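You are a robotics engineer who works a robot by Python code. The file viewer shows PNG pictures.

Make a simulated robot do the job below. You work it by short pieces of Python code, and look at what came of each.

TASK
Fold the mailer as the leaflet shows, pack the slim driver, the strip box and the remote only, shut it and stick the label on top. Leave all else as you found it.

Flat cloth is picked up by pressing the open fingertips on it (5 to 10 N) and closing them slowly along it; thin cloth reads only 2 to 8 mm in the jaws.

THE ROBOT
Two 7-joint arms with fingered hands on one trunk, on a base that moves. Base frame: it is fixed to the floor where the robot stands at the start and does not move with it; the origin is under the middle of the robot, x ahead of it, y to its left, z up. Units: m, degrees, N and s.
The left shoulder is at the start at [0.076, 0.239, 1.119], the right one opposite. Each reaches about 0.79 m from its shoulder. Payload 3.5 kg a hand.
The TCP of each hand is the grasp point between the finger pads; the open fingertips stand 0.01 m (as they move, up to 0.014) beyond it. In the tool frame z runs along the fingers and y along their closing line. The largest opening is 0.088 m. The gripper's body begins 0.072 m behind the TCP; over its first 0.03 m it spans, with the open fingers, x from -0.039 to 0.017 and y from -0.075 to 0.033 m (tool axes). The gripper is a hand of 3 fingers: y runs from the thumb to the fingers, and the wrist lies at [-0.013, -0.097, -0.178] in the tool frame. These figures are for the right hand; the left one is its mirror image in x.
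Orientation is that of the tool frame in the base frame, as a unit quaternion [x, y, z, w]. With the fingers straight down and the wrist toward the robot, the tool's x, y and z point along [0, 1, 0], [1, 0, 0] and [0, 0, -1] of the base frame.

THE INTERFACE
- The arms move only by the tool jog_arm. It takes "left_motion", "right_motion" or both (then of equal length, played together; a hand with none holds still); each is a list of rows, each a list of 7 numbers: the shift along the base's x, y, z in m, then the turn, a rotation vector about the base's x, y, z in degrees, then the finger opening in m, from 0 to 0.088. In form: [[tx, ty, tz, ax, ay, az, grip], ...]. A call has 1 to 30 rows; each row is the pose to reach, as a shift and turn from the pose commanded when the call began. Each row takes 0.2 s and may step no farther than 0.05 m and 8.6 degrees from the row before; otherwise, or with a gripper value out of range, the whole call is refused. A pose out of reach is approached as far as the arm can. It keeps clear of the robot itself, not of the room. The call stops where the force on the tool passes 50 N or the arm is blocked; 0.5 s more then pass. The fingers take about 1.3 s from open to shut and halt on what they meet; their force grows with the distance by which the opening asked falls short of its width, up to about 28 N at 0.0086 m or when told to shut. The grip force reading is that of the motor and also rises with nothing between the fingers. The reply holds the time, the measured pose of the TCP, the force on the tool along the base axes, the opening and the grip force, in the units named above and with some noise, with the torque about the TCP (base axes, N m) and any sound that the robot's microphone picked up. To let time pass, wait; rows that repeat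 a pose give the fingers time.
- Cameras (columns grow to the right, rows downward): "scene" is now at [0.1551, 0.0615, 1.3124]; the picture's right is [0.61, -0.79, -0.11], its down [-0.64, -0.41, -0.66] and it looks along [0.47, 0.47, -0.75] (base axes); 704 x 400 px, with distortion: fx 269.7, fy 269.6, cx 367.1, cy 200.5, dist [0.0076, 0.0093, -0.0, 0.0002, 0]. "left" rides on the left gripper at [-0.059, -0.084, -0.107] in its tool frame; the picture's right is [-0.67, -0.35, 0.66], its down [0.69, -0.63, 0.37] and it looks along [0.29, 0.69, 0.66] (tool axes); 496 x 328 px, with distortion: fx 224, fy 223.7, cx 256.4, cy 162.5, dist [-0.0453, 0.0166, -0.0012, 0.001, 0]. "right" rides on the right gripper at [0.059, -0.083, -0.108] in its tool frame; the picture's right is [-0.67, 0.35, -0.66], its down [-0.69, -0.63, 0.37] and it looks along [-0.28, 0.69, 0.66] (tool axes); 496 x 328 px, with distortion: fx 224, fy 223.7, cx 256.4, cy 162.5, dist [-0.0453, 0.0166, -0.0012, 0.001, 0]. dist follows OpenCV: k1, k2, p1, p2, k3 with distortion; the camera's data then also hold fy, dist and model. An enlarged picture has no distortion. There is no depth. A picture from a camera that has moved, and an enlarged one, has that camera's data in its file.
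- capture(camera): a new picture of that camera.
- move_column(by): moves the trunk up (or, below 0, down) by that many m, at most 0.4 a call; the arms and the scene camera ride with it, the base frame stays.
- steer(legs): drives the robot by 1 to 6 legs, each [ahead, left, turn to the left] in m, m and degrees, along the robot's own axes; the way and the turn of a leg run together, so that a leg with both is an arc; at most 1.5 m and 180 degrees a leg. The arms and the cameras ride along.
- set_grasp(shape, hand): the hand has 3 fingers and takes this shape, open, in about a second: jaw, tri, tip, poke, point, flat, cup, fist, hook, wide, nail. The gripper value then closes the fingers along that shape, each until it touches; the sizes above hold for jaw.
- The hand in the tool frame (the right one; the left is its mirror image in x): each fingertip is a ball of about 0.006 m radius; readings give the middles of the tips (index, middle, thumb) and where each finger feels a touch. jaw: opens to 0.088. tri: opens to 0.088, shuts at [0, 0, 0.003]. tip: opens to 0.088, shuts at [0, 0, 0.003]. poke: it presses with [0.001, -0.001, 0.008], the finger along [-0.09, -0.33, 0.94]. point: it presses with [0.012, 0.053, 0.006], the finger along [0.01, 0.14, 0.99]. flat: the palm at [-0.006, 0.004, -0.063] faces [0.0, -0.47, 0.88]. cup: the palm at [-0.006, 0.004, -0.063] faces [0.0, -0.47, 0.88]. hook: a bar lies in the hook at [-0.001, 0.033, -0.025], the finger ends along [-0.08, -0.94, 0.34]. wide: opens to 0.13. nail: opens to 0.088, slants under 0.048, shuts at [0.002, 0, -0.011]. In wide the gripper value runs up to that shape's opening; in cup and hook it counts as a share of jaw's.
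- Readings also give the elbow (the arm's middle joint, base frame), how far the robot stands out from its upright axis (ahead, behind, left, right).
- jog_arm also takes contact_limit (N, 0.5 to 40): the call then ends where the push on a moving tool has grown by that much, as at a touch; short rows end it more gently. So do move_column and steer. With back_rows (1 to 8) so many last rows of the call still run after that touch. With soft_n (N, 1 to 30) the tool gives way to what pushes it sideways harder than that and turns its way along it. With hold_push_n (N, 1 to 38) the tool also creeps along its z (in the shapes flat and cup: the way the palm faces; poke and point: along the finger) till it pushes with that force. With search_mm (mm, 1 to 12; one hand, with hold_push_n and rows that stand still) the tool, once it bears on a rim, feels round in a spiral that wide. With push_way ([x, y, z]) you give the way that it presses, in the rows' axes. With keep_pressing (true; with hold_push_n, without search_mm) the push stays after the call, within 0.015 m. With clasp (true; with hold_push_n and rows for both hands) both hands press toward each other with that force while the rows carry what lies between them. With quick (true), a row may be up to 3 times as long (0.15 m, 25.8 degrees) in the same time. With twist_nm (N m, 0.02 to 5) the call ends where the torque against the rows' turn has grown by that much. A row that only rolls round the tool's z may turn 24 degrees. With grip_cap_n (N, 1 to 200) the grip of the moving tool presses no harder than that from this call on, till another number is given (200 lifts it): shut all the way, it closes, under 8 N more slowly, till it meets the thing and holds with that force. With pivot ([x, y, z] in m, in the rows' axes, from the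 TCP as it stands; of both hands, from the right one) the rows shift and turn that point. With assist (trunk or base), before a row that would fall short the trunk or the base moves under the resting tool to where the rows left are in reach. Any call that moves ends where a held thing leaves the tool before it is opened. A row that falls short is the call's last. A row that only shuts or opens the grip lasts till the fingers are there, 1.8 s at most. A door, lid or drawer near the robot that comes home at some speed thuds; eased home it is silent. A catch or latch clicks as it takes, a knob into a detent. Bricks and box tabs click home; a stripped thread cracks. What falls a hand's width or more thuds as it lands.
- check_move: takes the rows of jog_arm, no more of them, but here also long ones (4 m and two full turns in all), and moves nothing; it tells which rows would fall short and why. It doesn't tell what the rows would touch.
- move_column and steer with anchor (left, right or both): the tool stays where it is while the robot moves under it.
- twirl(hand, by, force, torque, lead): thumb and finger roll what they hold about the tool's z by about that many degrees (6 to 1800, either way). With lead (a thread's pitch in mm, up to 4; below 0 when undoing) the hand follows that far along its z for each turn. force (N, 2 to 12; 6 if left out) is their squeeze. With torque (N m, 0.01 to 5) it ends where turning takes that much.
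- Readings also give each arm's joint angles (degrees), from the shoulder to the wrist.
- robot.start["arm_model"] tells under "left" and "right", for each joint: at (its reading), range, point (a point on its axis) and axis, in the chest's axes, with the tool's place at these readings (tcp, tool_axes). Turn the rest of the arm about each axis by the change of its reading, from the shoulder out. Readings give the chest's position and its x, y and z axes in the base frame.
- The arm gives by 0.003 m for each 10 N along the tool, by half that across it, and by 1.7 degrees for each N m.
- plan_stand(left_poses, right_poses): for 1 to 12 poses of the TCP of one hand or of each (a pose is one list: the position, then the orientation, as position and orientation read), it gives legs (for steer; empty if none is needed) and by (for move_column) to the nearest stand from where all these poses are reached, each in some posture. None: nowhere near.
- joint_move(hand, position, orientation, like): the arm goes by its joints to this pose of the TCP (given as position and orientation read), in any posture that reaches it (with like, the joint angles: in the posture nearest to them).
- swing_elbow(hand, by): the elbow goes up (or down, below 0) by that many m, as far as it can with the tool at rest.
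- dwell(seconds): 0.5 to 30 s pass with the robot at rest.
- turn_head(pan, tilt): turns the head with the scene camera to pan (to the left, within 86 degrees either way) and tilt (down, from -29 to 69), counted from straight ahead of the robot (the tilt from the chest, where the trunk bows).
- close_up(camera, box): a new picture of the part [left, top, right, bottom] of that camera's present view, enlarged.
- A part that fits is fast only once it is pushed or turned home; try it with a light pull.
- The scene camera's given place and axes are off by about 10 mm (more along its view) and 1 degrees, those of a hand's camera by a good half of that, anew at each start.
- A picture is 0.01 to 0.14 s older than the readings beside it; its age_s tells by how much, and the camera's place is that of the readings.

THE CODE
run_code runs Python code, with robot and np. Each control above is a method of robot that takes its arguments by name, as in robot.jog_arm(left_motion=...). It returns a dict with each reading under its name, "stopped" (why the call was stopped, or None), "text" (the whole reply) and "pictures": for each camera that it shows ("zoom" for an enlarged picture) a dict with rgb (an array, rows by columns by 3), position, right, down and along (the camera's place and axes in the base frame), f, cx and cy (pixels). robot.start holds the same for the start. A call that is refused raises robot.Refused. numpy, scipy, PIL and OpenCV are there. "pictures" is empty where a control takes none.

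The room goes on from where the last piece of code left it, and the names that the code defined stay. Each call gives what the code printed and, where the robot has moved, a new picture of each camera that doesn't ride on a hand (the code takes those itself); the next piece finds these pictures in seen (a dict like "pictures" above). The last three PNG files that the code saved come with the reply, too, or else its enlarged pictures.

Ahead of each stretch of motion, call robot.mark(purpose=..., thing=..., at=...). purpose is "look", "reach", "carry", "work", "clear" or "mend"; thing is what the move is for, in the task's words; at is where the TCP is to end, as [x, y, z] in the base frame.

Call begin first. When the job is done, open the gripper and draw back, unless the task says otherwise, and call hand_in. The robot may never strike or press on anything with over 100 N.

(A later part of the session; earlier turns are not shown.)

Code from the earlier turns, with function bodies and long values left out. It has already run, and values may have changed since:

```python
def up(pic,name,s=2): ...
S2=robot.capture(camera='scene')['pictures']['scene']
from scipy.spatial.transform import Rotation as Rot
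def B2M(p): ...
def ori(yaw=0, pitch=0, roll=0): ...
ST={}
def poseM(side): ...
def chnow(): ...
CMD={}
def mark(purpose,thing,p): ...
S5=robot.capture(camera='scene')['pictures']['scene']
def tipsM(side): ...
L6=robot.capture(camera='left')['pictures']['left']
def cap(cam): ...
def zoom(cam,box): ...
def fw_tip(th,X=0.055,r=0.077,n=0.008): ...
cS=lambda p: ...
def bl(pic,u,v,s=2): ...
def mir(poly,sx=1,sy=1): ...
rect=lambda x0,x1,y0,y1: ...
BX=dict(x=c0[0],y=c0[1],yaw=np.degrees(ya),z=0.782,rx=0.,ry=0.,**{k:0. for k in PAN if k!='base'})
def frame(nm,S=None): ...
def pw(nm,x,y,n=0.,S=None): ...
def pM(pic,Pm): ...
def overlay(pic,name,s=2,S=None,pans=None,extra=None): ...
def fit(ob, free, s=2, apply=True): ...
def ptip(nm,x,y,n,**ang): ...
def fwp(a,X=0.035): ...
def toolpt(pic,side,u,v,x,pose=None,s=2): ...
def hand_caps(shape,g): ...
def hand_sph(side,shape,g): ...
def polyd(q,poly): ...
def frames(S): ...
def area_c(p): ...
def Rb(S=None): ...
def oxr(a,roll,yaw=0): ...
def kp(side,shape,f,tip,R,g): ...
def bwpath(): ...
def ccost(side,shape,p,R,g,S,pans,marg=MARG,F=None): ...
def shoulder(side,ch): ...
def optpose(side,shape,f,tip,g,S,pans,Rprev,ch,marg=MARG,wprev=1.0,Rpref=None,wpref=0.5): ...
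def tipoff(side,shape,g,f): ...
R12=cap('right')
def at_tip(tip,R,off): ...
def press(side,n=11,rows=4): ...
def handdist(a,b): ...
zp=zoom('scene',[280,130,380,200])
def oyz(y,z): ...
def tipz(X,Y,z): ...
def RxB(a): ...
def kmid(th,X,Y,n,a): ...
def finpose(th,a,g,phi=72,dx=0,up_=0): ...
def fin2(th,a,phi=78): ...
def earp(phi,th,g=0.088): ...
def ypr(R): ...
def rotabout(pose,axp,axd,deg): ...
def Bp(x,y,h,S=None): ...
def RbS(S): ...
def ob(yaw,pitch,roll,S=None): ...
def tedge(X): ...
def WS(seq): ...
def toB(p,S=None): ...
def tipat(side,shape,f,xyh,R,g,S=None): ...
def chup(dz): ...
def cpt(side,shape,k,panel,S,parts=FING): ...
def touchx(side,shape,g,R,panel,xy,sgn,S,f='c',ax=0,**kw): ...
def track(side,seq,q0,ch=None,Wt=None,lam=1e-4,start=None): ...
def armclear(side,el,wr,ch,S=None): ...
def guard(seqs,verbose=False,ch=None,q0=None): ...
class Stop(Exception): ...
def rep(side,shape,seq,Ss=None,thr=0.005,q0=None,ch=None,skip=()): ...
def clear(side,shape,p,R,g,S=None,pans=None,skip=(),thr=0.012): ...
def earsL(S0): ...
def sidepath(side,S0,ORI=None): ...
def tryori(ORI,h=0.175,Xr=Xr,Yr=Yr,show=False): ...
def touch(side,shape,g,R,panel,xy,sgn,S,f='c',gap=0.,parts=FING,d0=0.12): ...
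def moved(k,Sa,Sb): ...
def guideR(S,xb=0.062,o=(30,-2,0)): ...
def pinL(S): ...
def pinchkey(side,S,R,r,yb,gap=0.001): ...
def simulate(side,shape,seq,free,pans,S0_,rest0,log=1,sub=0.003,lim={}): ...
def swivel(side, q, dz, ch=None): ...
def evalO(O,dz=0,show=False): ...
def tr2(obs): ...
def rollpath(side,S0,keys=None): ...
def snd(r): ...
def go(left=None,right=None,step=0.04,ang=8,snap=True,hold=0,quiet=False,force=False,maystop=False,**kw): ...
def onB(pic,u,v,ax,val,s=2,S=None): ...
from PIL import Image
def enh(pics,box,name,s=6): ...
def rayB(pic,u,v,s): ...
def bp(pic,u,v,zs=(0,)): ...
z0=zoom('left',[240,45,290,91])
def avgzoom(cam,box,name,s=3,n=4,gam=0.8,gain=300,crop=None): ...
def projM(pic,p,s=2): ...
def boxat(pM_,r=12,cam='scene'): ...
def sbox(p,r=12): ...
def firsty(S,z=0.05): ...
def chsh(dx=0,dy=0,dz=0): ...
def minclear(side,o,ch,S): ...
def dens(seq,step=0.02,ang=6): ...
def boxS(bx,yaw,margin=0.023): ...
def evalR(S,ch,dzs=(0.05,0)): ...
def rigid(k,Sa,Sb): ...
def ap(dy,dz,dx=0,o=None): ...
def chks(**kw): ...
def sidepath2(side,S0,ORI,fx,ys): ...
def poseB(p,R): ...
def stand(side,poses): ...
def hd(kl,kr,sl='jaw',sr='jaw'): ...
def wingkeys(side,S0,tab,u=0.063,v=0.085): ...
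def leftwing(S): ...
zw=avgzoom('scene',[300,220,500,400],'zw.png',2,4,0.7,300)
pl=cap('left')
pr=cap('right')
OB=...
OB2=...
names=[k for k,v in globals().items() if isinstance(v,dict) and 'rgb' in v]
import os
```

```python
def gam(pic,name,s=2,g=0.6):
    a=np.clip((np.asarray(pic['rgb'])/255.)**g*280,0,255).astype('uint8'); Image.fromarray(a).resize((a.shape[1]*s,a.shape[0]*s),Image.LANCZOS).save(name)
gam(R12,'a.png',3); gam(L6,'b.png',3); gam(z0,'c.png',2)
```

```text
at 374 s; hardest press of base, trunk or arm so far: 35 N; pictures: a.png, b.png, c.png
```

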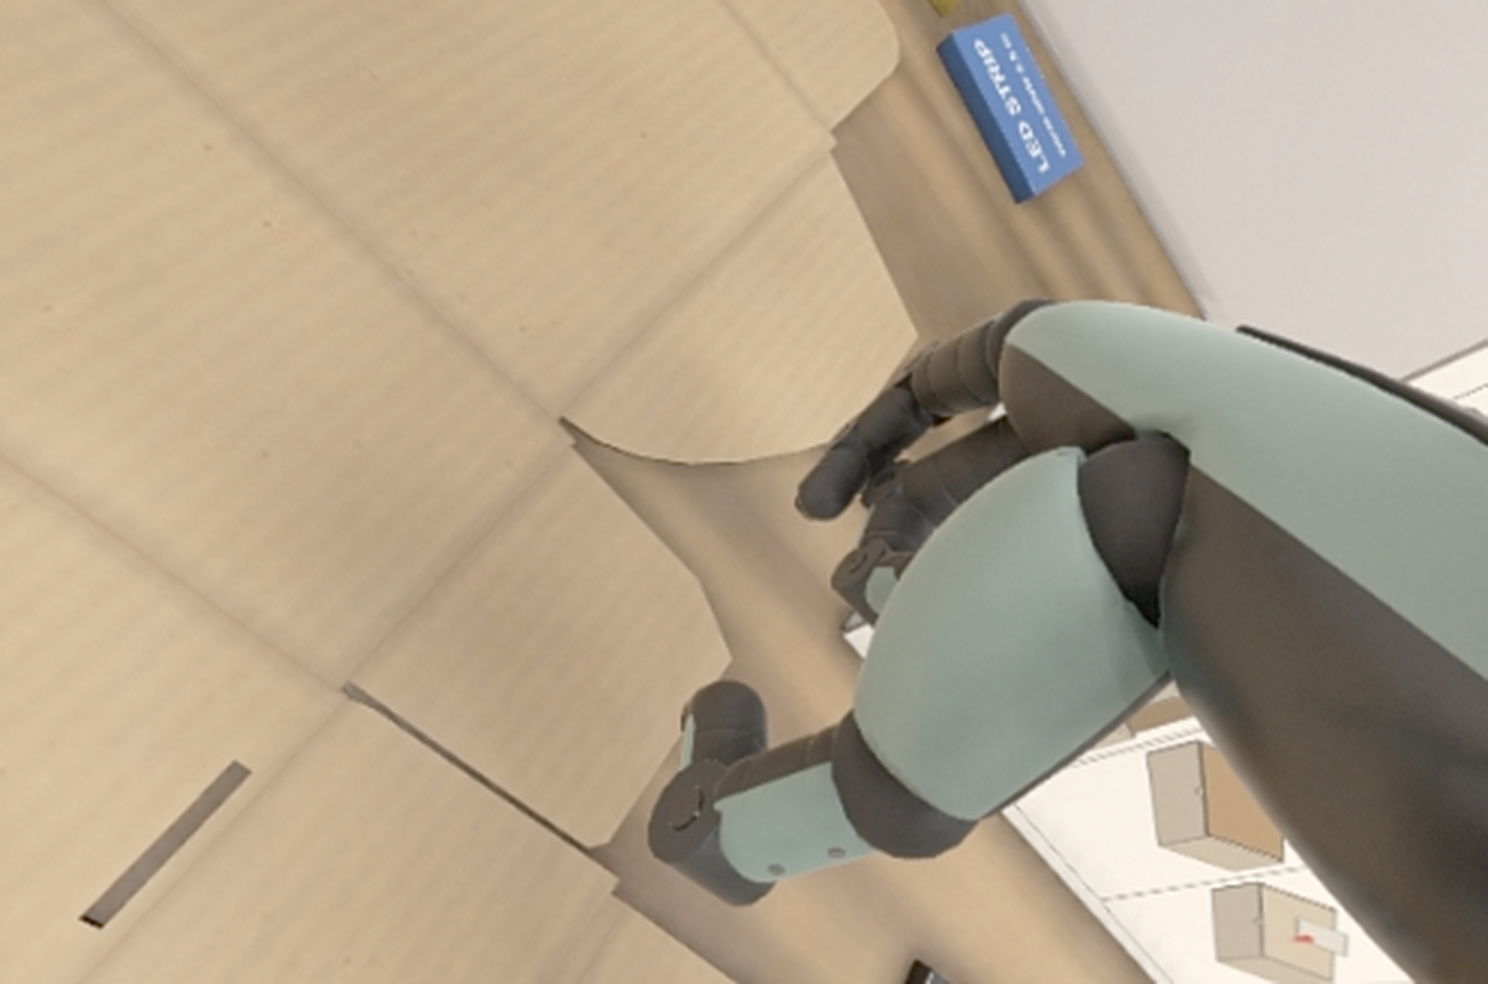

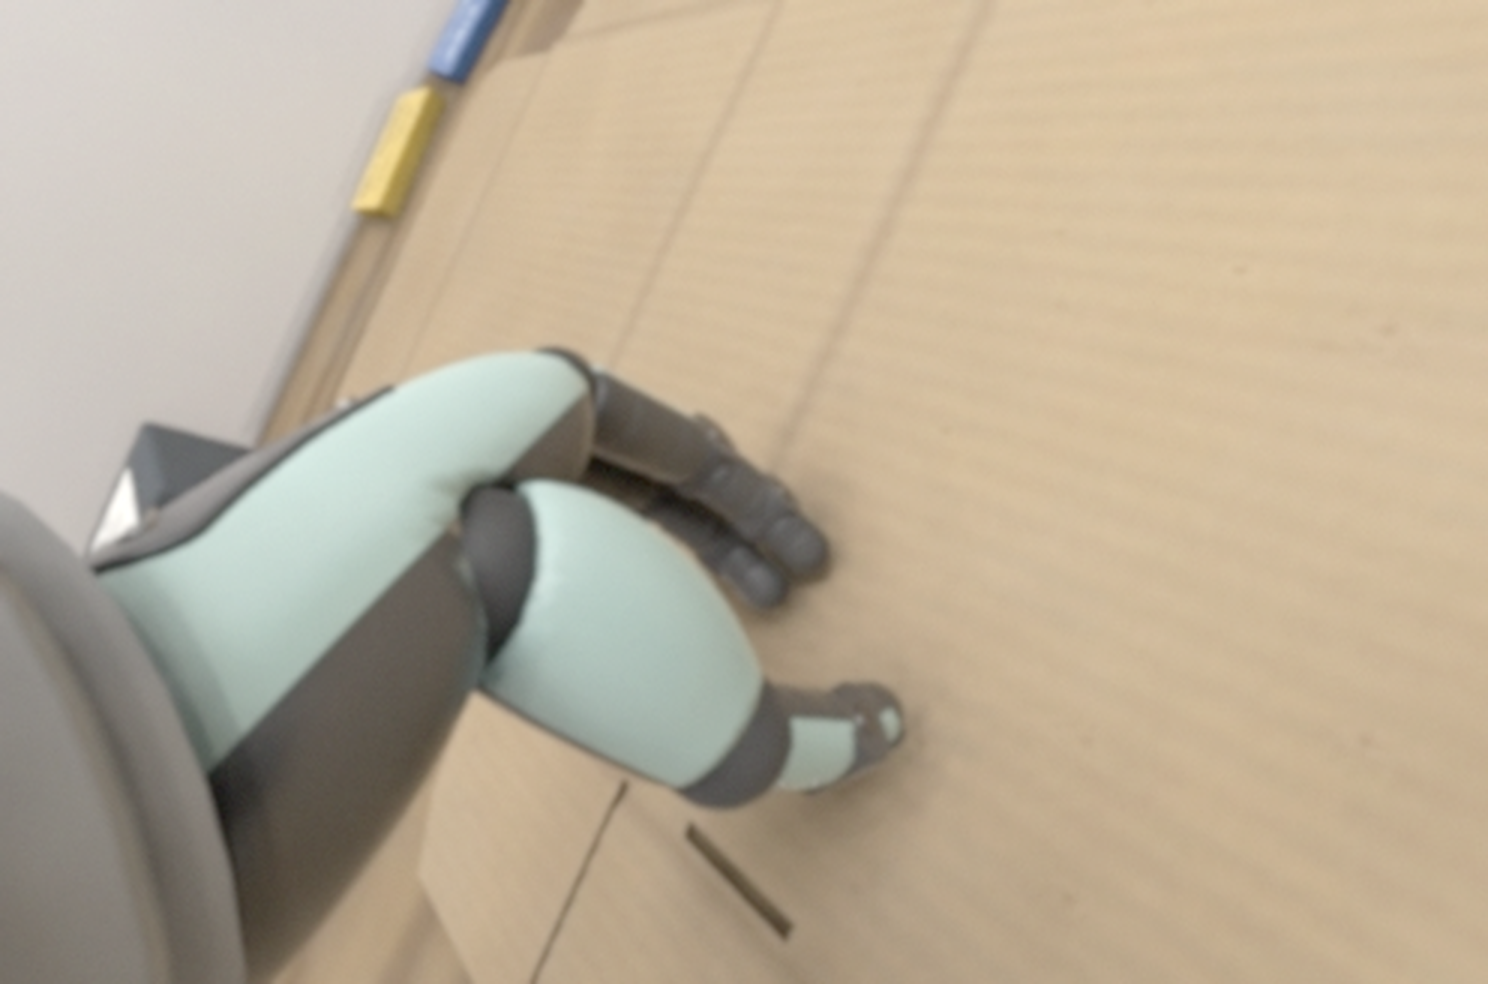

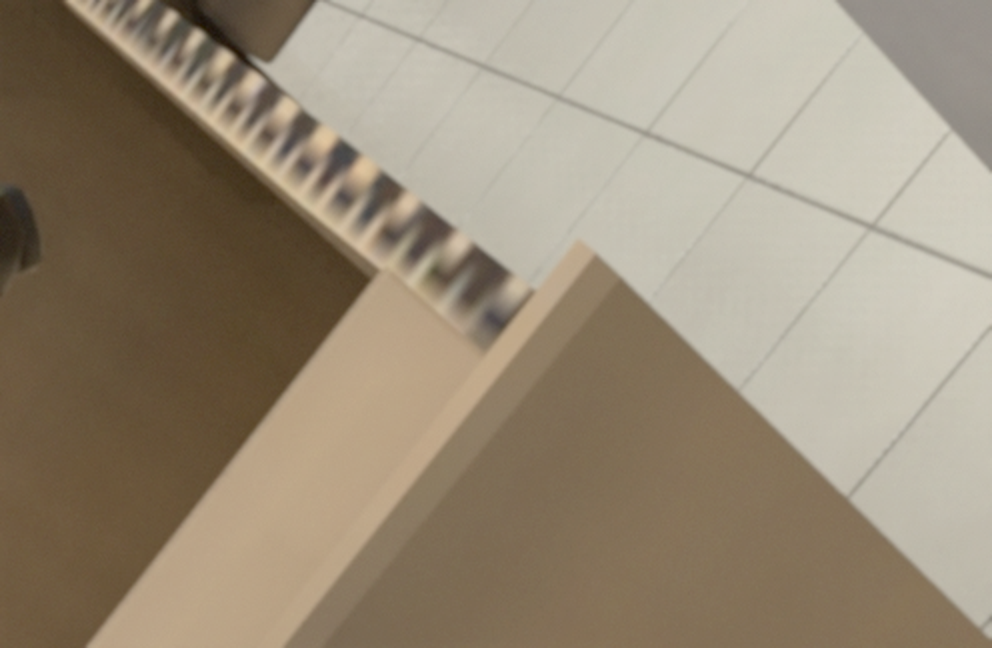

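```python
S1=dict(BX); S1.update(x=0.172,y=-0.078,z=0.782,yaw=0,rx=0,ry=0,lid=6,wL=14,fw=90.7)
def pinchkey(panel,xy,S,R,g=0.0,dz=0.003):
    return (pw(panel,xy[0],xy[1],0,S)-R@np.array([0,0,dz]),R,g)
def wingpinch(S,al,u=0.056,v=0.105,tab=None,pit=0):
    tab=tab or [(14,6,8),(30,3,20),(50,1,36),(70,0,52),(90,-2,68),(110,-4,84),(133,-7,102)]
    K=[];SS=[]
    for th,lam,yaw in tab:
        S_=dict(S); S_['wL']=th; S_['lid']=lam
        R=ob(yaw,pit,-al,S); K.append(pinchkey('wL',(-(0.1227+u),0.174+v),S_,R)); SS.append(S_)
    return K,SS
for al in (40,55,70):
    K,SS=wingpinch(S1,al); print('alpha',al)
    rep('left','jaw',K,SS,thr=0.004)
```

```text
alpha 40
0 [-0.007 -0.015  0.974] g0.000 [ 16  27 -12  81  68 -51  36]  el [-0.16 -0.41  1.12] itip/wL:-2.3 mtip/wL:-2.1 ttip/wL:-1.4 
1 [-0.001 -0.024  0.974] g0.000 [ 10  20  -9  90  46 -52  55]  el [-0.13 -0.44  1.1 ] itip/wL:-2.8 mtip/wL:-1.4 ttip/wL:-1.4 
2 [ 0.012 -0.036  0.975] g0.000 [  4   6  -4  98  20 -57  72]  el [-0.06 -0.47  1.07] itip/wL:-3.3 mtip/wL:-0.8 ttip/wL:-1.5 
3 [ 0.029 -0.044  0.975] g0.000 [  1 -10  -2 100  -7 -59  85]  el [ 0.02 -0.49  1.08] itip/wL:-3.7 thumb/wL:3.2 mtip/wL:-0.3 ttip/wL:-1.6 
4 [ 0.049 -0.044  0.977] g0.000 [  3 -24   0  95 -34 -59 104]  el [ 0.09 -0.48  1.1 ] itip/wL:-4.0 thumb/wL:2.0 mtip/wL:-0.0 ttip/wL:-1.8 
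5 [ 0.068 -0.037  0.979] g0.000 [ 10 -32   5  84 -56 -67 130]  el [ 0.13 -0.46  1.12] itip/wL:-4.4 thumb/wL:0.4 mtip/wL:0.1 ttip/wL:-2.0 
6 [ 0.088 -0.02   0.98 ] g0.000 [ 29 -35  19  63 -65 -85 161]  el [ 0.15 -0.4   1.16] itip/wL:-4.7 thumb/wL:-2.0 mtip/wL:0.0 ttip/wL:-2.2 
alpha 55
0 [-0.007 -0.015  0.973] g0.000 [ 15  27 -11  73  93 -45  16]  el [-0.16 -0.41  1.12] itip/wL:-2.1 mtip/wL:-2.5 ttip/wL:-1.4 
1 [-0.002 -0.024  0.973] g0.000 [  8  24 -11  84  67 -36  39]  el [-0.15 -0.45  1.1 ] itip/wL:-2.6 mtip/wL:-1.7 ttip/wL:-1.4 
2 [ 0.011 -0.036  0.974] g0.000 [  1   5   0  94  33 -39  57]  el [-0.05 -0.49  1.07] itip/wL:-3.0 thumb/wL:3.4 mtip/wL:-1.2 ttip/wL:-1.5 
3 [ 0.029 -0.045  0.975] g0.000 [ -3 -18   8  98   3 -35  63]  el [ 0.06 -0.51  1.08] itip/wL:-3.4 thumb/wL:2.2 mtip/wL:-0.9 ttip/wL:-1.6 
4 [ 0.048 -0.045  0.977] g0.000 [  3 -43  26  95 -32 -19  68]  el [ 0.17 -0.49  1.14] itip/wL:-3.7 thumb/wL:0.8 mtip/wL:-0.7 ttip/wL:-1.8 
5 [ 0.068 -0.038  0.978] g0.000 [ 81 -54 130  85 -51  18  44]  el [ 0.23 -0.39  1.27] itip/wL:-3.9 thumb/wL:-0.9 mtip/wL:-0.7 ttip/wL:-2.0 
6 [ 0.088 -0.02   0.979] g0.000 [ 89 -42 149  62 -39  51  11]  el [ 0.2  -0.34  1.29] itip/wL:-4.1 thumb/wL:-3.2 mtip/wL:-1.0 ttip/wL:-2.5 
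alpha 70
0 [-0.008 -0.015  0.972] g0.000 [ 16  22  -4  60 118 -53  -1]  el [-0.14 -0.41  1.11] itip/wL:-2.0 mtip/wL:-2.8 ttip/wL:-1.4 
1 [-0.002 -0.025  0.973] g0.000 [  8  20  -7  74 104 -33   6]  el [-0.13 -0.45  1.09] itip/wL:-2.4 mtip/wL:-2.1 ttip/wL:-1.4 
2 [ 0.011 -0.037  0.973] g0.000 [ -1  10  -4  86  61 -19  34]  el [-0.08 -0.5   1.07] itip/wL:-2.7 thumb/wL:2.9 mtip/wL:-1.7 ttip/wL:-1.5 
3 [ 0.028 -0.045  0.974] g0.000 [ -5 -16  10  91  34 -17  34]  el [ 0.05 -0.52  1.08] itip/wL:-3.0 thumb/wL:1.5 mtip/wL:-1.5 ttip/wL:-1.6 
4 [ 0.048 -0.045  0.976] g0.000 [ -2 -37  21  89  18  -1  26]  el [ 0.14 -0.5   1.12] itip/wL:-3.2 thumb/wL:0.1 mtip/wL:-1.4 ttip/wL:-1.8 
5 [ 0.068 -0.038  0.978] g0.000 [ 12 -48  39  79  11  23  12]  el [ 0.18 -0.47  1.16] itip/wL:-3.4 thumb/wL:-1.4 mtip/wL:-1.6 ttip/wL:-2.0 
6 [ 0.088 -0.021  0.978] g0.000 [ 32 -45  52  54  13  61  -5]  el [ 0.17 -0.41  1.18] itip/wL:-3.5 thumb/wL:-3.3 mtip/wL:-2.1 ttip/wL:-3.1
at 374 s; hardest press of base, trunk or arm so far: 35 N; pictures: none, as the robot has not moved
```

```python
print([ (j['range']) for j in robot.start['arm_model']['left']['joints']] if 'joints' in robot.start['arm_model']['left'] else robot.start['arm_model']['left'])
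for pit,roll in ((0,0),(10,20),(-10,25)):
    tab=[(14,6,-138),(30,3,-128),(50,1,-115),(70,0,-102),(90,-2,-88),(110,-4,-74),(133,-7,-58)]
    K,SS=wingpinch(S1,-roll,u=0.058,v=0.122,tab=tab,pit=pit); print('pit,roll',pit,roll)
    rep('left','jaw',K,SS,thr=0.004)
```

```text
{'at': [45.33, 127.8, -69.25, 135.48, 56.97, -21.82, 69.0], 'range': [[-66.0, 170.0], [-23.0, 147.0], [-147.0, 147.0], [2.0, 144.0], [-164.0, 164.0], [-164.0, 164.0], [-172.0, 172.0]], 'point': [[0.0367, 0.1713, 0.0011], [0.0508, 0.2369, 0.0069], [0.028, 0.311, 0.0533], [0.0001, 0.4961, 0.1544], [0.0853, 0.495, 0.1104], [0.2391, 0.4389, 0.0055], [0.2794, 0.439, -0.0319]], 'axis': [[0.0011, -0.9549, -0.297], [0.7012, -0.211, 0.681], [0.252, -0.8202, -0.5136], [-0.4194, 0.3857, -0.8218], [-0.7911, 0.2886, 0.5393], [-0.9169, -0.3097, -0.2518], [-0.7322, -0.0011, 0.6811]], 'slides': [False, False, False, False, False, False, False], 'tcp': [0.3656, 0.4265, -0.1526], 'tool_axes': [[0.0002, 1.0, 0.0018], [0.9846, -0.0005, 0.1749], [0.1749, 0.0017, -0.9846]]}
pit,roll 0 0
0 [-0.007 -0.017  0.991] g0.000 [  74   16   10  -12   63 -110 -112] ERR0.028 el [-0.05 -0.21  1.33] mid/wL:1.2 itip/wL:-0.5 mtip/wL:-7.1 ttip/wL:-2.1 
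1 [-0.001 -0.026  0.992] g0.000 [  64   13   19   11   69 -125  -90]  el [-0.05 -0.23  1.27] mid/wL:3.6 itip/wL:-0.7 mtip/wL:-6.0 ttip/wL:-1.8 
2 [ 0.012 -0.037  0.992] g0.000 [  77   17   14  -22   65  -95 -105]  el [-0.05 -0.21  1.35] itip/wL:-1.1 mtip/wL:-4.7 ttip/wL:-1.5 
3 [ 0.029 -0.045  0.993] g0.000 [  83   18   13  -36   67  -79 -108]  el [-0.04 -0.2   1.38] itip/wL:-1.6 mtip/wL:-3.5 ttip/wL:-1.4 
4 [ 0.049 -0.044  0.995] g0.000 [  87   17   13  -46   70  -65 -108]  el [-0.03 -0.2   1.41] itip/wL:-2.0 mtip/wL:-2.5 ttip/wL:-1.3 
5 [ 0.069 -0.036  0.997] g0.000 [  90   16   14  -52   75  -52 -107]  el [-0.02 -0.2   1.42] itip/wL:-2.6 mtip/wL:-1.6 ttip/wL:-1.3 
6 [ 0.089 -0.017  0.997] g0.000 [  92   13   15  -54   81  -38 -104]  el [-0.   -0.2   1.42] itip/wL:-3.2 mtip/wL:-0.6 ttip/wL:-1.4 
pit,roll 10 20
0 [-0.008 -0.017  0.991] g0.000 [  58   17   32   15   74 -136 -107] ERR0.029 el [-0.08 -0.24  1.25] mid/wL:1.2 itip/wL:-0.5 mtip/wL:-7.1 ttip/wL:-2.1 
1 [-0.002 -0.026  0.991] g0.000 [  64   20   32   -1   69 -118 -115]  el [-0.09 -0.23  1.29] mid/wL:3.3 itip/wL:-0.8 mtip/wL:-5.9 ttip/wL:-1.8 
2 [ 0.011 -0.037  0.992] g0.000 [  76   26   27  -32   66  -88 -133]  el [-0.1  -0.21  1.36] itip/wL:-1.2 mtip/wL:-4.6 ttip/wL:-1.5 
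3 [ 0.029 -0.046  0.993] g0.000 [  81   28   27  -49   70  -68 -142]  el [-0.1  -0.21  1.39] itip/wL:-1.6 mtip/wL:-3.5 ttip/wL:-1.4 
4 [ 0.049 -0.045  0.995] g0.000 [  84   29   30  -60   77  -51 -151]  el [-0.1  -0.21  1.41] itip/wL:-2.1 mtip/wL:-2.6 ttip/wL:-1.4 
5 [ 0.069 -0.037  0.996] g0.000 [  85   30   36  -66   89  -34 -165]  el [-0.11 -0.21  1.41] itip/wL:-2.6 mtip/wL:-1.8 ttip/wL:-1.5 
6 [ 0.089 -0.019  0.997] g0.000 [  84   28   44  -69  126  -21 -199]  el [-0.1  -0.21  1.4 ] itip/wL:-3.3 mtip/wL:-1.2 ttip/wL:-1.7 index/wL:3.7 
pit,roll -10 25
0 [-0.008 -0.018  0.991] g0.000 [  40   28  -20   58  109 -108  -98]  el [-0.14 -0.3   1.19] itip/wL:-0.7 thumb/wL:1.2 mtip/wL:-7.2 ttip/wL:-2.3 
1 [-0.001 -0.027  0.991] g0.000 [  34   29  -19   69  104 -101  -89]  el [-0.15 -0.32  1.17] itip/wL:-1.0 thumb/wL:1.6 mtip/wL:-6.0 ttip/wL:-2.0 
2 [ 0.012 -0.038  0.992] g0.000 [ 29  29 -19  80  94 -93 -75]  el [-0.16 -0.35  1.15] itip/wL:-1.4 thumb/wL:2.4 mtip/wL:-4.7 ttip/wL:-1.7 
3 [ 0.03  -0.046  0.993] g0.000 [ 25  28 -20  88  82 -86 -60]  el [-0.15 -0.37  1.14] itip/wL:-1.8 thumb/wL:3.4 mtip/wL:-3.5 ttip/wL:-1.5 
4 [ 0.05  -0.045  0.995] g0.000 [ 23  24 -22  93  68 -83 -42]  el [-0.13 -0.37  1.13] itip/wL:-2.1 mtip/wL:-2.6 ttip/wL:-1.4 
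5 [ 0.07  -0.037  0.996] g0.000 [ 24  18 -23  93  54 -84 -25]  el [-0.1  -0.37  1.12] itip/wL:-2.5 mtip/wL:-1.8 ttip/wL:-1.4 
6 [ 0.09  -0.018  0.997] g0.000 [ 27  10 -22  88  38 -86  -8]  el [-0.06 -0.36  1.12] itip/wL:-2.9 mtip/wL:-1.0 ttip/wL:-1.4
at 374 s; hardest press of base, trunk or arm so far: 35 N; pictures: none, as the robot has not moved
```

```python
S0=dict(BX)
S1=dict(BX); S1.update(x=0.172,y=-0.070,z=0.782,yaw=0,rx=0,ry=0,lid=7,wL=12,fw=90.7)
def lerpS(A,B,a): return {k:A[k]+(B[k]-A[k])*a for k in A}
def lerpK(a_,b_,t): 
    return (a_[0]+(b_[0]-a_[0])*t,Rot.from_rotvec(Rot.from_matrix(b_[1]@a_[1].T).as_rotvec()*t).as_matrix()@a_[1],a_[2]+(b_[2]-a_[2])*t)
pR,RR=poseM('right')[:2]; pL,RL=poseM('left')[:2]
kR0=(pR,RR,0.0); kL0=(pL,RL,0.04)
Sflat=dict(S0); Sflat.update(ry=0,rx=0,z=0.782)
kR1=moved(kR0,Sflat,S1)
print('right',kR1[0], 'CMD',CMD['right'][0],CMD['left'][0])
Rp=ob(12,5,-50,S1)
kp=pinchkey('wL',(-(0.1227+0.056),0.174+0.105),S1,Rp,0.06)
kpre=(kp[0]-Rp[:,2]*0.004+np.array([-0.004,0,0]),Rp,0.06)
a0=moved(kL0,S0,S1)
KL=[];KR=[];SS=[]
for t,tl in ((0.0,0.35),(0.25,0.7),(0.6,0.95),(1.0,1.0)):
    S_=lerpS(Sflat,S1,t); S_['lid']=9; S_['wL']=14
    k=lerpK(a0,kpre,tl); k=(k[0]+np.array([0,0.012,0])*np.sin(np.pi*tl),k[1],0.06)
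    KL.append(moved(k,S1,S_)); k=moved(kR0,Sflat,S_); KR.append((k[0]+np.array([0,0,0.003*(0<t<1)+0.001]),k[1],0.0)); SS.append(S_)
rep('left','jaw',KL,SS,thr=0.012); rep('right','jaw',KR,SS,thr=-1)
print(tipsM('left'),[toB(t) for t in tipsM('left')])
```

```text
right [ 0.2979 -0.0893  0.804 ] CMD [ 0.308  -0.1186  0.804 ] [ 0.0163 -0.1001  0.9348]
0 [-0.002 -0.091  0.937] g0.060 [  1  23  -7  82  97 -44 -10]  el [-0.15 -0.49  1.09] thumb/wL:10.3 
1 [-0.01  -0.069  0.958] g0.060 [  1  23  -7  88  76 -38  16]  el [-0.15 -0.49  1.09]  
2 [-0.014 -0.044  0.972] g0.060 [  4  20  -4  89  64 -41  33]  el [-0.13 -0.47  1.09]  
3 [-0.015 -0.008  0.975] g0.060 [ 12  22  -6  80  71 -42  29]  el [-0.14 -0.43  1.1 ]  
0 [ 0.308 -0.119  0.805] g0.000 [  53   22 -113   41   -5   43   37]  el [ 0.5  -0.27  1.19]  
1 [ 0.306 -0.111  0.808] g0.000 [  53   23 -112   42   -3   40   39]  el [ 0.5  -0.27  1.2 ]  
2 [ 0.303 -0.101  0.808] g0.000 [  53   22 -111   41   -1   37   41]  el [ 0.5  -0.27  1.19]  
3 [ 0.298 -0.089  0.805] g0.000 [  52   20 -110   39    1   35   43]  el [ 0.49 -0.27  1.19]  
[[ 0.0298 -0.0782  0.9419]
 [ 0.0195 -0.0724  0.934 ]
 [ 0.0111 -0.1246  0.9256]] [array([-0.1468,  0.0772,  0.1416]), array([-0.1552,  0.0849,  0.1332]), array([-0.1735,  0.0355,  0.1239])]
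at 374 s; hardest press of base, trunk or arm so far: 35 N; pictures: none, as the robot has not moved
```

```python
CMD['right']=(pR+np.array([-0.001,0,-0.007]),RR,0.0)
print(chks(left=WS(KL),right=WS(KR)))
mark('mend','mailer',KR[-1][0])
r=go(left=WS(KL),right=WS(KR),step=0.012,ang=5,maystop=True)
zw=avgzoom('scene',[300,200,500,380],'zw.png',2,3,0.7,300)
overlay(zw,'o.png',2,S=S1)
```

```text
every row is in reach
t 376.6 stopped: None
left p [-0.0139 -0.0074  0.9744] ypr [ 11.9   5.  -50.5] F [-0.4 -0.2  1. ] w 0.0592 gf 0.1 el [-0.14 -0.43  1.1 ] q [ 11  21  -6  81  70 -42  29]
right p [ 0.2969 -0.0891  0.8039] ypr [78.  10.1 -2.6] F [-0.   0.9  2.1] w 0.0047 gf 28.1 el [ 0.5  -0.27  1.2 ] q [  52   22 -109   42    1   32   43]
  > right_touch: [[0.0053, 0.0014, 0.0013], [-0.0113, 0.0039, 0.0017], [-0.0021, -0.0074, 0.0023]]
at 377 s; hardest press of base, trunk or arm so far: 35 N; pictures: scene, zw.png, o.png
```

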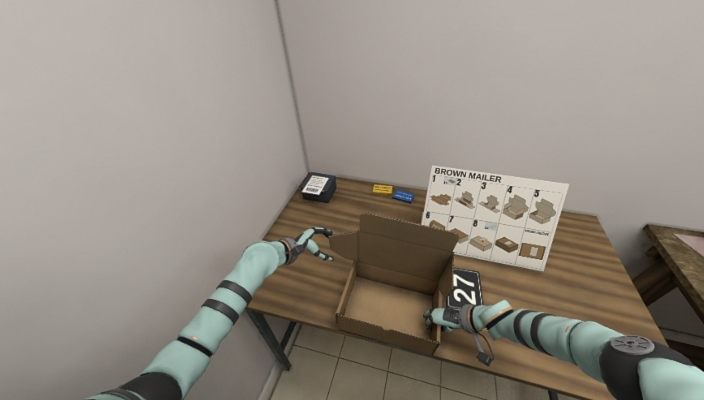

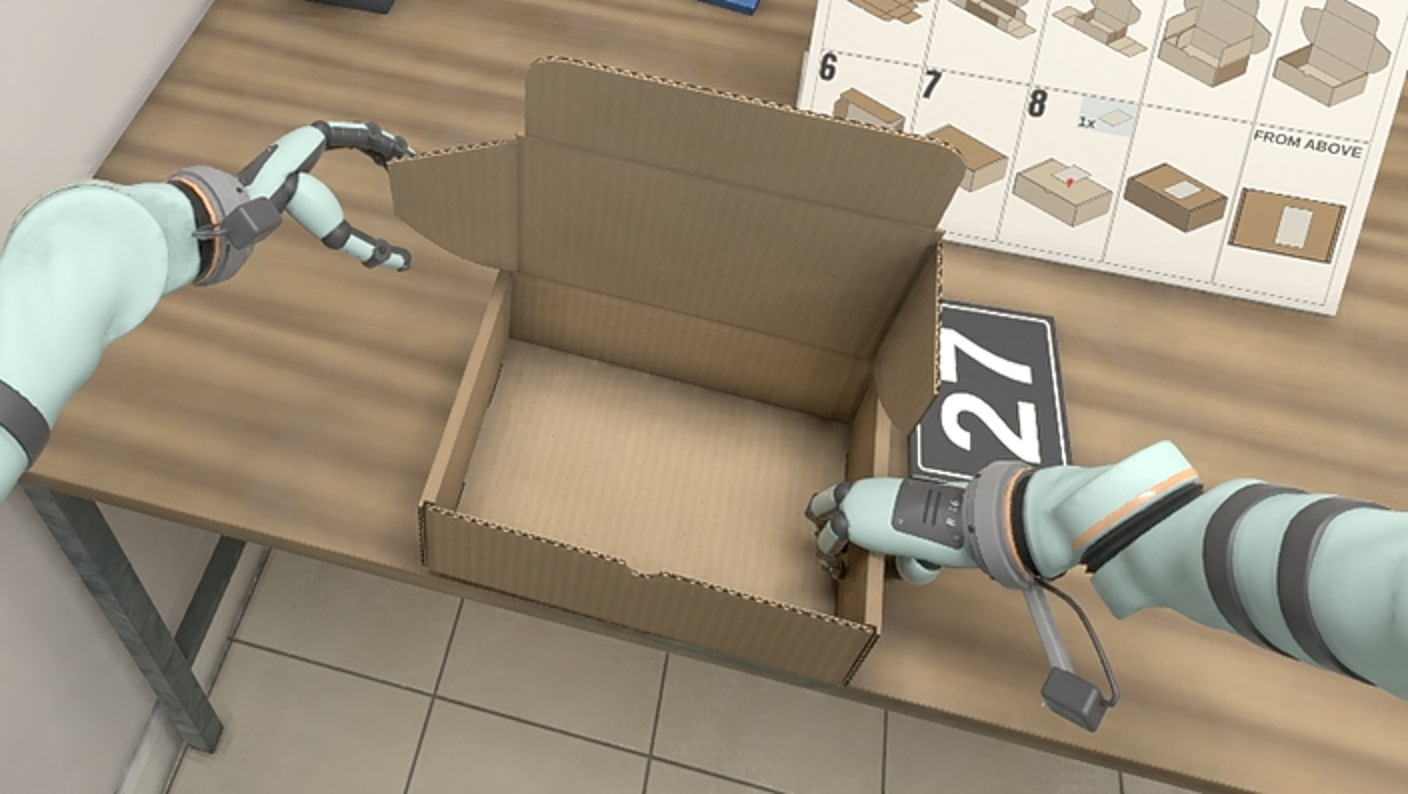

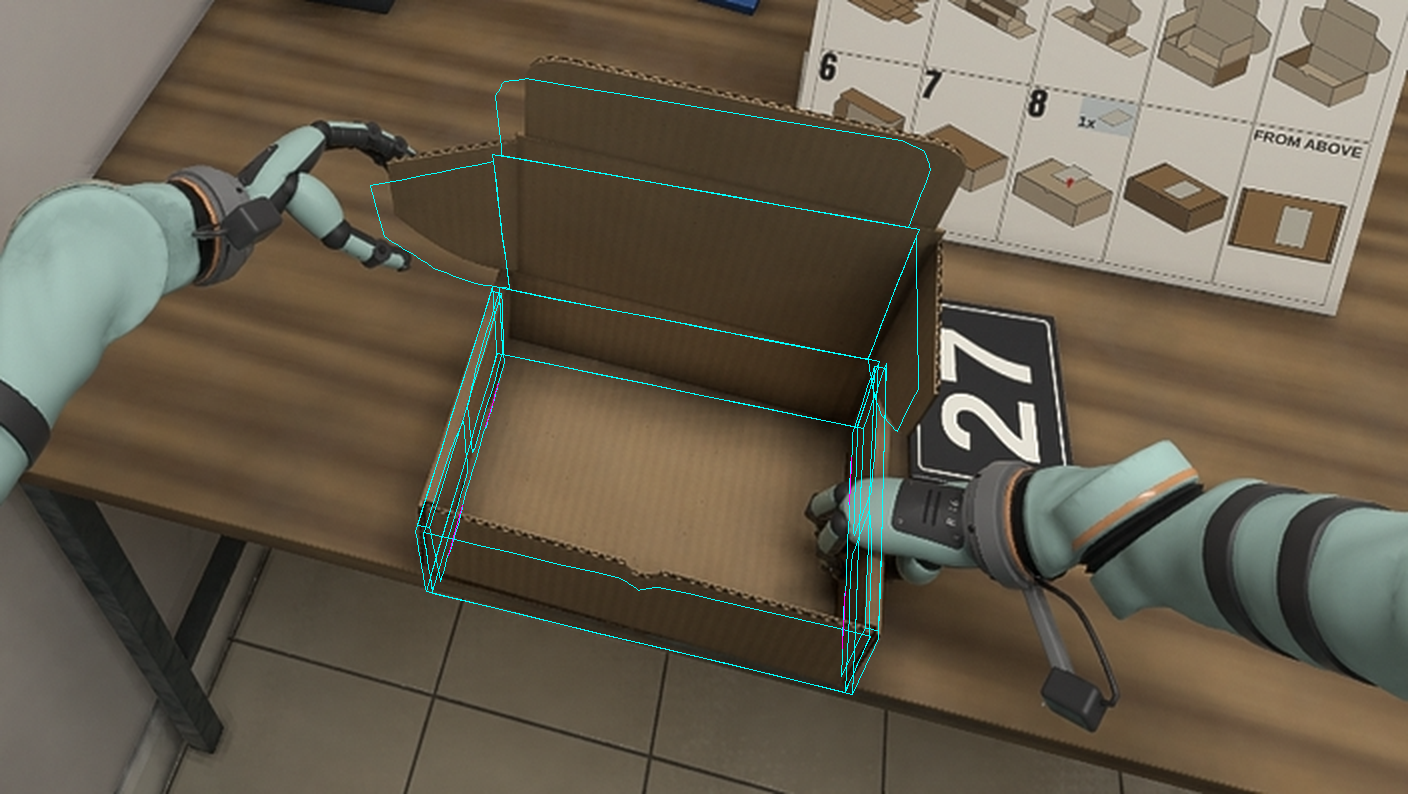

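```python
BX.update(S1); BX.update(z=0.79,ry=3)
OB=[(zw,'fw',(-0.13,-0.1735),(428,505)),(zw,'fw',(0.13,-0.1735),(874,628)),(zw,'fw',(-0.011,-0.1735),(625,562)),(zw,'fw',(0.011,-0.1735),(662,573)),
(zw,'base',(-0.1345,-0.0878),(424,568)),(zw,'base',(0.1345,-0.0878),(846,685)),(zw,'tuck',(-0.117,0.343),(527,136)),(zw,'tuck',(0.117,0.343),(935,229)),
(zw,'wL',(-0.2,0.309),(388,164)),(zw,'wL',(-0.2,0.248),(396,215)),(zw,'wR',(0.2,0.309),(938,395)),(zw,'wR',(0.2,0.248),(906,434)),
(zw,'base',(-0.1253,0.0865),(510,338)),(zw,'base',(0.1253,0.0865),(847,421))]
fit(OB,['x','y','z','yaw','ry','lid','wL','wR'])
S2_=dict(BX); S2_.update(z=0.782,ry=0,rx=0); 
c=Bp(0.1345,0,0); c2=Bp(0.1345,0,0,S2_); S2_['x']+=c[0]-c2[0]; S2_['y']+=c[1]-c2[1]
pR,RR=poseM('right')[:2]; print(toB(pR),c)
KR=[(pR+np.array([0.001,0,0]),RR,0.03),(pR+np.array([0.002,-0.008,0.045]),ori(77,7,-2),0.036),(pR+np.array([-0.002,-0.018,0.088]),ori(74,3,0),0.036),(Bp(0.07,-0.036,0.108,S2_),ori(68,0,0),0.034),(Bp(0.02,-0.028,0.075,S2_),ori(63,-2,0),0.032),(Bp(0.005,-0.022,0.016,S2_),ori(60,-2,0),0.03)]
D=dens([(pR,RR,0.005)]+KR,0.025,8)
rep('right','jaw',D,[S2_]*len(D),thr=0.008)
```

```text
{'x': 0.1693, 'y': -0.0644, 'z': 0.7912, 'yaw': -0.8563, 'ry': 3.5838, 'lid': 8.2689, 'wL': 14.0027, 'wR': 83.794} res mm [-0.3  1.8 -0.9  0.8  0.5 -0.1  0.9 -0.5 -1.3 -0.8  0.   0.3 -0.2  1.4
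 -0.3  1.3  0.4  0.5  0.4 -0.4 -0.7 -1.6  1.2 -1.4 -0.8 -1.5  1.2  0.1]
[ 0.1269 -0.0228  0.0207] [ 0.3035 -0.0664  0.7828]
0 [ 0.297 -0.089  0.804] g0.005 [  52   21 -109   39    1   34   43]  el [ 0.49 -0.27  1.19] itip/eFR:3.3 mtip/eFR:0.6 ttip/eFR:-1.4 palm/eFR:3.7 itip/sR:7.8 thumb/sR:5.5 mtip/sR:5.1 ttip/sR:-5.9 palm/sR:-0.8 mid/tR:6.8 thumb/tR:7.6 palm/tR:-3.2 mid/iR:6.0 itip/iR:0.3 mtip/iR:-2.4 ttip/iR:1.6 palm/iR:-3.2 
1 [ 0.298 -0.089  0.804] g0.030 [  52   21 -109   39    1   34   43]  el [ 0.5  -0.27  1.19] palm/eFR:3.4 ttip/sR:7.2 palm/sR:-1.1 mid/tR:5.9 palm/tR:-3.5 mid/iR:5.9 palm/iR:-3.5 
2 [ 0.298 -0.093  0.826] g0.033 [  56   27 -110   53    3   25   48]  el [ 0.52 -0.26  1.21]  
3 [ 0.299 -0.097  0.849] g0.036 [  60   31 -112   63    4   19   52]  el [ 0.53 -0.25  1.24] palm/wR:4.3 
4 [ 0.297 -0.102  0.87 ] g0.036 [  65   33 -115   71    7   13   58]  el [ 0.54 -0.24  1.27] palm/wR:4.7 
5 [ 0.295 -0.107  0.892] g0.036 [  70   35 -119   77   10    8   62]  el [ 0.54 -0.23  1.29] palm/wR:4.6 
6 [ 0.276 -0.105  0.891] g0.035 [  71   32 -120   77   13    5   66]  el [ 0.52 -0.22  1.29] palm/wR:4.2 
7 [ 0.257 -0.103  0.891] g0.035 [  73   28 -121   76   16    2   69]  el [ 0.51 -0.22  1.29] wrist/wR:3.5 palm/wR:5.3 
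8 [ 0.239 -0.101  0.89 ] g0.034 [  74   25 -122   75   19   -1   72]  el [ 0.49 -0.21  1.3 ] wrist/wR:0.4 
9 [ 0.222 -0.098  0.879] g0.033 [  74   20 -123   70   21   -2   74]  el [ 0.46 -0.21  1.29] wrist/wR:0.5 ARM-box:27
10 [ 0.205 -0.096  0.868] g0.033 [  74   15 -125   65   23   -2   76]  el [ 0.44 -0.22  1.28]  ARM-box:18
11 [ 0.189 -0.093  0.857] g0.032 [  73   10 -128   59   26   -1   79]  el [ 0.42 -0.22  1.27]  ARM-box:14
12 [ 0.184 -0.091  0.837] g0.031 [  70    6 -130   52   26    2   79]  el [ 0.4  -0.23  1.25] wrist/wR:-0.6 ARM-box:5
13 [ 0.179 -0.089  0.818] g0.031 [  67    1 -134   42   26    6   80]  el [ 0.38 -0.25  1.23] wrist/wR:-3.8 ARM-box:2
14 [ 0.174 -0.086  0.798] g0.030 [  62   -5 -142   28   26   13   84]  el [ 0.36 -0.27  1.2 ] itip/base:4.6 mtip/base:4.6 ttip/base:6.0 wrist/wR:-0.5 itip/table:7.6 mtip/table:7.6 ARM-box:5
at 377 s; hardest press of base, trunk or arm so far: 35 N; pictures: none, as the robot has not moved
```

```python
import itertools
res=[]
ch=chnow(); q0=np.array(ST['right_joint angles'])
St=dict(S2_); St.update(lid=10,tuck=0)
for x,y,yaw,pit,roll in itertools.product((-0.02,0.0,0.02),(-0.04,-0.03,-0.015,0.0),(20,35,50,65),(-4,4),(-12,0,8)):
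    R=ori(yaw,pit,roll); p=Bp(x,y,0.011,St)
    c=clear('right','jaw',p,R,0.03,St,pans=['fw','bw','lid','wR','iR','tR','iL'],thr=0.05)
    c={k:v for k,v in c.items() if k[1] not in('table',)}
    m=min(c.values()); res.append((m,x,y,yaw,pit,roll,min(c,key=c.get)))
res.sort(reverse=True)
for r_ in res[:25]:
    m,x,y,yaw,pit,roll,k=r_
    o=track('right',[KR[2],(Bp(x,y,0.011,St),ori(yaw,pit,roll),0.03)],q0,ch)[-1]
    print(r_,o[0].round(),round(o[2],4),{k:round(v,3) for k,v in armclear('right',o[1],o[3],ch,St).items() if v<0.05})
```

```text
(30.0, -0.02, 0.0, 35, -4, 0, ('cam', 'fw')) [  55.  -22. -223.   11.   60.   13.  149.] 0.0092 {'box': np.float64(0.046)}
(29.9, -0.02, 0.0, 20, -4, 8, ('wrist', 'fw')) [  53.  -13. -124.   11.   95.  -14.   44.] 0.0067 {'box': np.float64(0.044)}
(27.7, 0.02, 0.0, 20, -4, 0, ('wrist', 'fw')) [  55.   -3. -111.   29.   49.  -26.   80.] 0.0 {'box': np.float64(0.036)}
(27.7, 0.0, 0.0, 20, -4, 0, ('wrist', 'fw')) [  53.  -11. -112.   15.   62.  -23.   65.] 0.001 {}
(27.7, -0.02, 0.0, 20, -4, 0, ('wrist', 'fw')) [  50.  -18. -115.    4.   74.  -21.   53.] 0.0113 {}
(27.6, -0.02, -0.015, 50, -4, 0, ('wrist', 'wR')) [  56.  -17. -179.   10.   33.   17.  118.] 0.0056 {'box': np.float64(0.034)}
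(25.6, 0.0, 0.0, 50, -4, -12, ('cam', 'fw')) [  61.  -14. -157.   23.   75.   -6.   62.] 0.0024 {'box': np.float64(0.046)}
(25.6, -0.02, 0.0, 50, -4, -12, ('cam', 'fw')) [  61.  -18. -168.   21.   97.   -5.   51.] 0.009 {}
(24.7, 0.02, 0.0, 50, -4, -12, ('wrist', 'wR')) [  61.   -6. -138.   30.   49.  -11.   71.] 0.0002 {'box': np.float64(0.03)}
(23.7, 0.0, 0.0, 35, -4, 0, ('wrist', 'wR')) [  62.  -19. -193.   23.   75.    7.  110.] 0.0051 {'box': np.float64(0.031)}
(23.7, 0.0, -0.015, 35, -4, 0, ('wrist', 'fw')) [  61.   -8. -137.   30.   65.  -10.   74.] 0.0004 {'box': np.float64(0.039)}
(23.7, -0.02, 0.0, 35, -4, -12, ('wrist', 'fw')) [  50.  -20. -123.    2.   73.  -21.   43.] 0.0143 {}
(23.7, -0.02, -0.015, 35, -4, 0, ('wrist', 'fw')) [  60.  -13. -145.   22.   93.   -9.   51.] 0.0031 {}
(23.5, -0.02, -0.015, 35, -4, 8, ('wrist', 'wR')) [  56.  -17. -184.   11.   44.   15.  130.] 0.0039 {'box': np.float64(0.03)}
(23.3, 0.02, 0.0, 35, -4, -12, ('wrist', 'fw')) [  56.   -6. -118.   28.   47.  -27.   71.] 0.0001 {}
(23.3, 0.0, 0.0, 35, -4, -12, ('wrist', 'fw')) [  53.  -14. -119.   13.   61.  -23.   54.] 0.0017 {}
(23.0, 0.0, -0.015, 65, -4, -12, ('wrist', 'fw')) [  62.   -9. -145.   29.   31.    1.   78.] 0.0001 {'box': np.float64(0.032)}
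(23.0, -0.02, -0.015, 65, -4, -12, ('wrist', 'fw')) [  58.  -17. -169.   16.   35.    9.   93.] 0.0013 {'box': np.float64(0.048)}
(21.9, 0.0, 0.0, 20, -4, 8, ('wrist', 'wR')) [  56.   -8. -127.   21.   78.  -12.   64.] 0.0014 {'box': np.float64(0.028)}
(21.2, 0.0, -0.03, 50, -4, 0, ('wrist', 'fw')) [  64.   -7. -146.   33.   40.    2.   88.] 0.0001 {'box': np.float64(0.027)}
(21.2, -0.02, -0.03, 50, -4, 0, ('wrist', 'fw')) [  62.  -15. -165.   24.   44.    8.  101.] 0.0004 {'box': np.float64(0.042)}
(21.0, -0.02, -0.04, 65, -4, 0, ('thumb', 'fw')) [  58.  -13. -156.   16.   20.   21.   94.] 0.0004 {'box': np.float64(0.029)}
(20.8, -0.02, 0.0, 65, -4, -12, ('cam', 'fw')) [  55.  -17. -171.    9.   24.   13.  102.] 0.0093 {'box': np.float64(0.039)}
(20.7, -0.02, 0.0, 50, -4, 0, ('wrist', 'wR')) [  61.  -17. -179.   18.   47.   14.  107.] 0.0163 {'box': np.float64(0.029)}
(19.7, 0.02, -0.015, 20, -4, 8, ('wrist', 'fw')) [  54.    3. -107.   39.   41.  -22.   86.] 0.0 {'box': np.float64(0.026)}
at 377 s; hardest press of base, trunk or arm so far: 35 N; pictures: none, as the robot has not moved
```

```python
KR=[(pR+np.array([0.001,0,0.001]),RR,0.03),(pR+np.array([0.002,-0.012,0.045]),ori(74,7,-2),0.036),(pR+np.array([-0.002,-0.026,0.088]),ori(66,3,0),0.036),(Bp(0.07,-0.046,0.11,S2_),ori(55,-2,0),0.034),(Bp(0.025,-0.036,0.08,S2_),ori(50,-4,0),0.032),(Bp(0.012,-0.03,0.015,S2_),ori(48,-4,0),0.03)]
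D=dens([(pR,RR,0.005)]+KR,0.025,8)
rep('right','jaw',D[2:],[S2_]*len(D),thr=0.008)
print(chks(right=WS(KR)))
```

```text
0 [ 0.298 -0.095  0.827] g0.033 [  55   28 -110   55    4   23   48]  el [ 0.52 -0.26  1.22]  
1 [ 0.299 -0.101  0.849] g0.036 [  59   32 -111   66    7   14   53]  el [ 0.54 -0.25  1.24]  
2 [ 0.297 -0.108  0.87 ] g0.036 [  63   35 -112   75   11    5   58]  el [ 0.55 -0.24  1.26]  
3 [ 0.295 -0.115  0.892] g0.036 [  67   38 -114   83   16   -3   64]  el [ 0.56 -0.24  1.28]  
4 [ 0.276 -0.114  0.892] g0.035 [  68   34 -114   83   20   -9   68]  el [ 0.54 -0.23  1.28]  
5 [ 0.257 -0.113  0.892] g0.035 [  70   31 -115   83   25  -14   72]  el [ 0.52 -0.22  1.29]  
6 [ 0.238 -0.111  0.892] g0.034 [  71   27 -116   82   30  -19   75]  el [ 0.5  -0.22  1.29]  
7 [ 0.223 -0.108  0.882] g0.033 [  71   23 -116   77   33  -20   76]  el [ 0.48 -0.22  1.28]  
8 [ 0.208 -0.104  0.872] g0.033 [  71   19 -117   73   35  -20   77]  el [ 0.46 -0.22  1.27]  
9 [ 0.194 -0.101  0.862] g0.032 [  71   14 -119   67   39  -19   77]  el [ 0.44 -0.22  1.26]  
10 [ 0.189 -0.099  0.84 ] g0.031 [  68   10 -121   60   39  -16   76]  el [ 0.42 -0.23  1.25]  ARM-box:29
11 [ 0.185 -0.097  0.819] g0.031 [  66    6 -124   51   41  -12   74]  el [ 0.4  -0.24  1.23]  ARM-box:24
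12 [ 0.181 -0.095  0.797] g0.030 [  63   -1 -133   40   47   -5   73]  el [ 0.38 -0.26  1.21] itip/base:2.9 mtip/base:2.9 ttip/base:5.7 itip/table:5.9 mtip/table:5.9 ARM-box:26
every row is in reach
at 377 s; hardest press of base, trunk or arm so far: 35 N; pictures: scene
```

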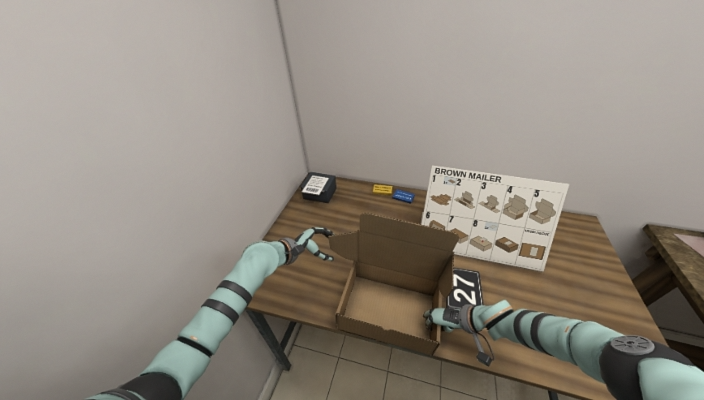

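```python
mark('reach','mailer',KR[-1][0])
r=go(right=WS(KR[:1]),quiet=True)
r=go(right=WS(KR[1:]),step=0.028,ang=7)
mark('work','mailer',KR[-1][0]-np.array([0,0,0.004]))
r=press('right',18,6)
zw=avgzoom('scene',[300,200,500,380],'zw.png',2,3,0.7,300)
overlay(zw,'o.png',2,S=S2_); pl=cap('left'); overlay(pl,'ol.png',2,S=S2_)
```

```text
t 381.2 stopped: None
right p [ 0.1792 -0.0948  0.7953] ypr [48.  -3.3  0.2] F [ 0.1 -0.4  0.2] w 0.0307 gf 0.0 el [ 0.39 -0.26  1.21] q [  61    2 -124   43   44   -9   68]
t 382.9 stopped: None
right p [ 0.1787 -0.0924  0.7933] ypr [48.2 -2.5  0.4] F [ 1.2 -3.  20.3] w 0.028 gf 0.0 el [ 0.38 -0.26  1.2 ] q [  61    0 -127   39   46   -5   68]
  > right_touch: [[0.0077, 0.019, 0.0103], [-0.0085, 0.0183, 0.0097], -]
at 383 s; hardest press of base, trunk or arm so far: 35 N; pictures: scene, zw.png, o.png, ol.png
```

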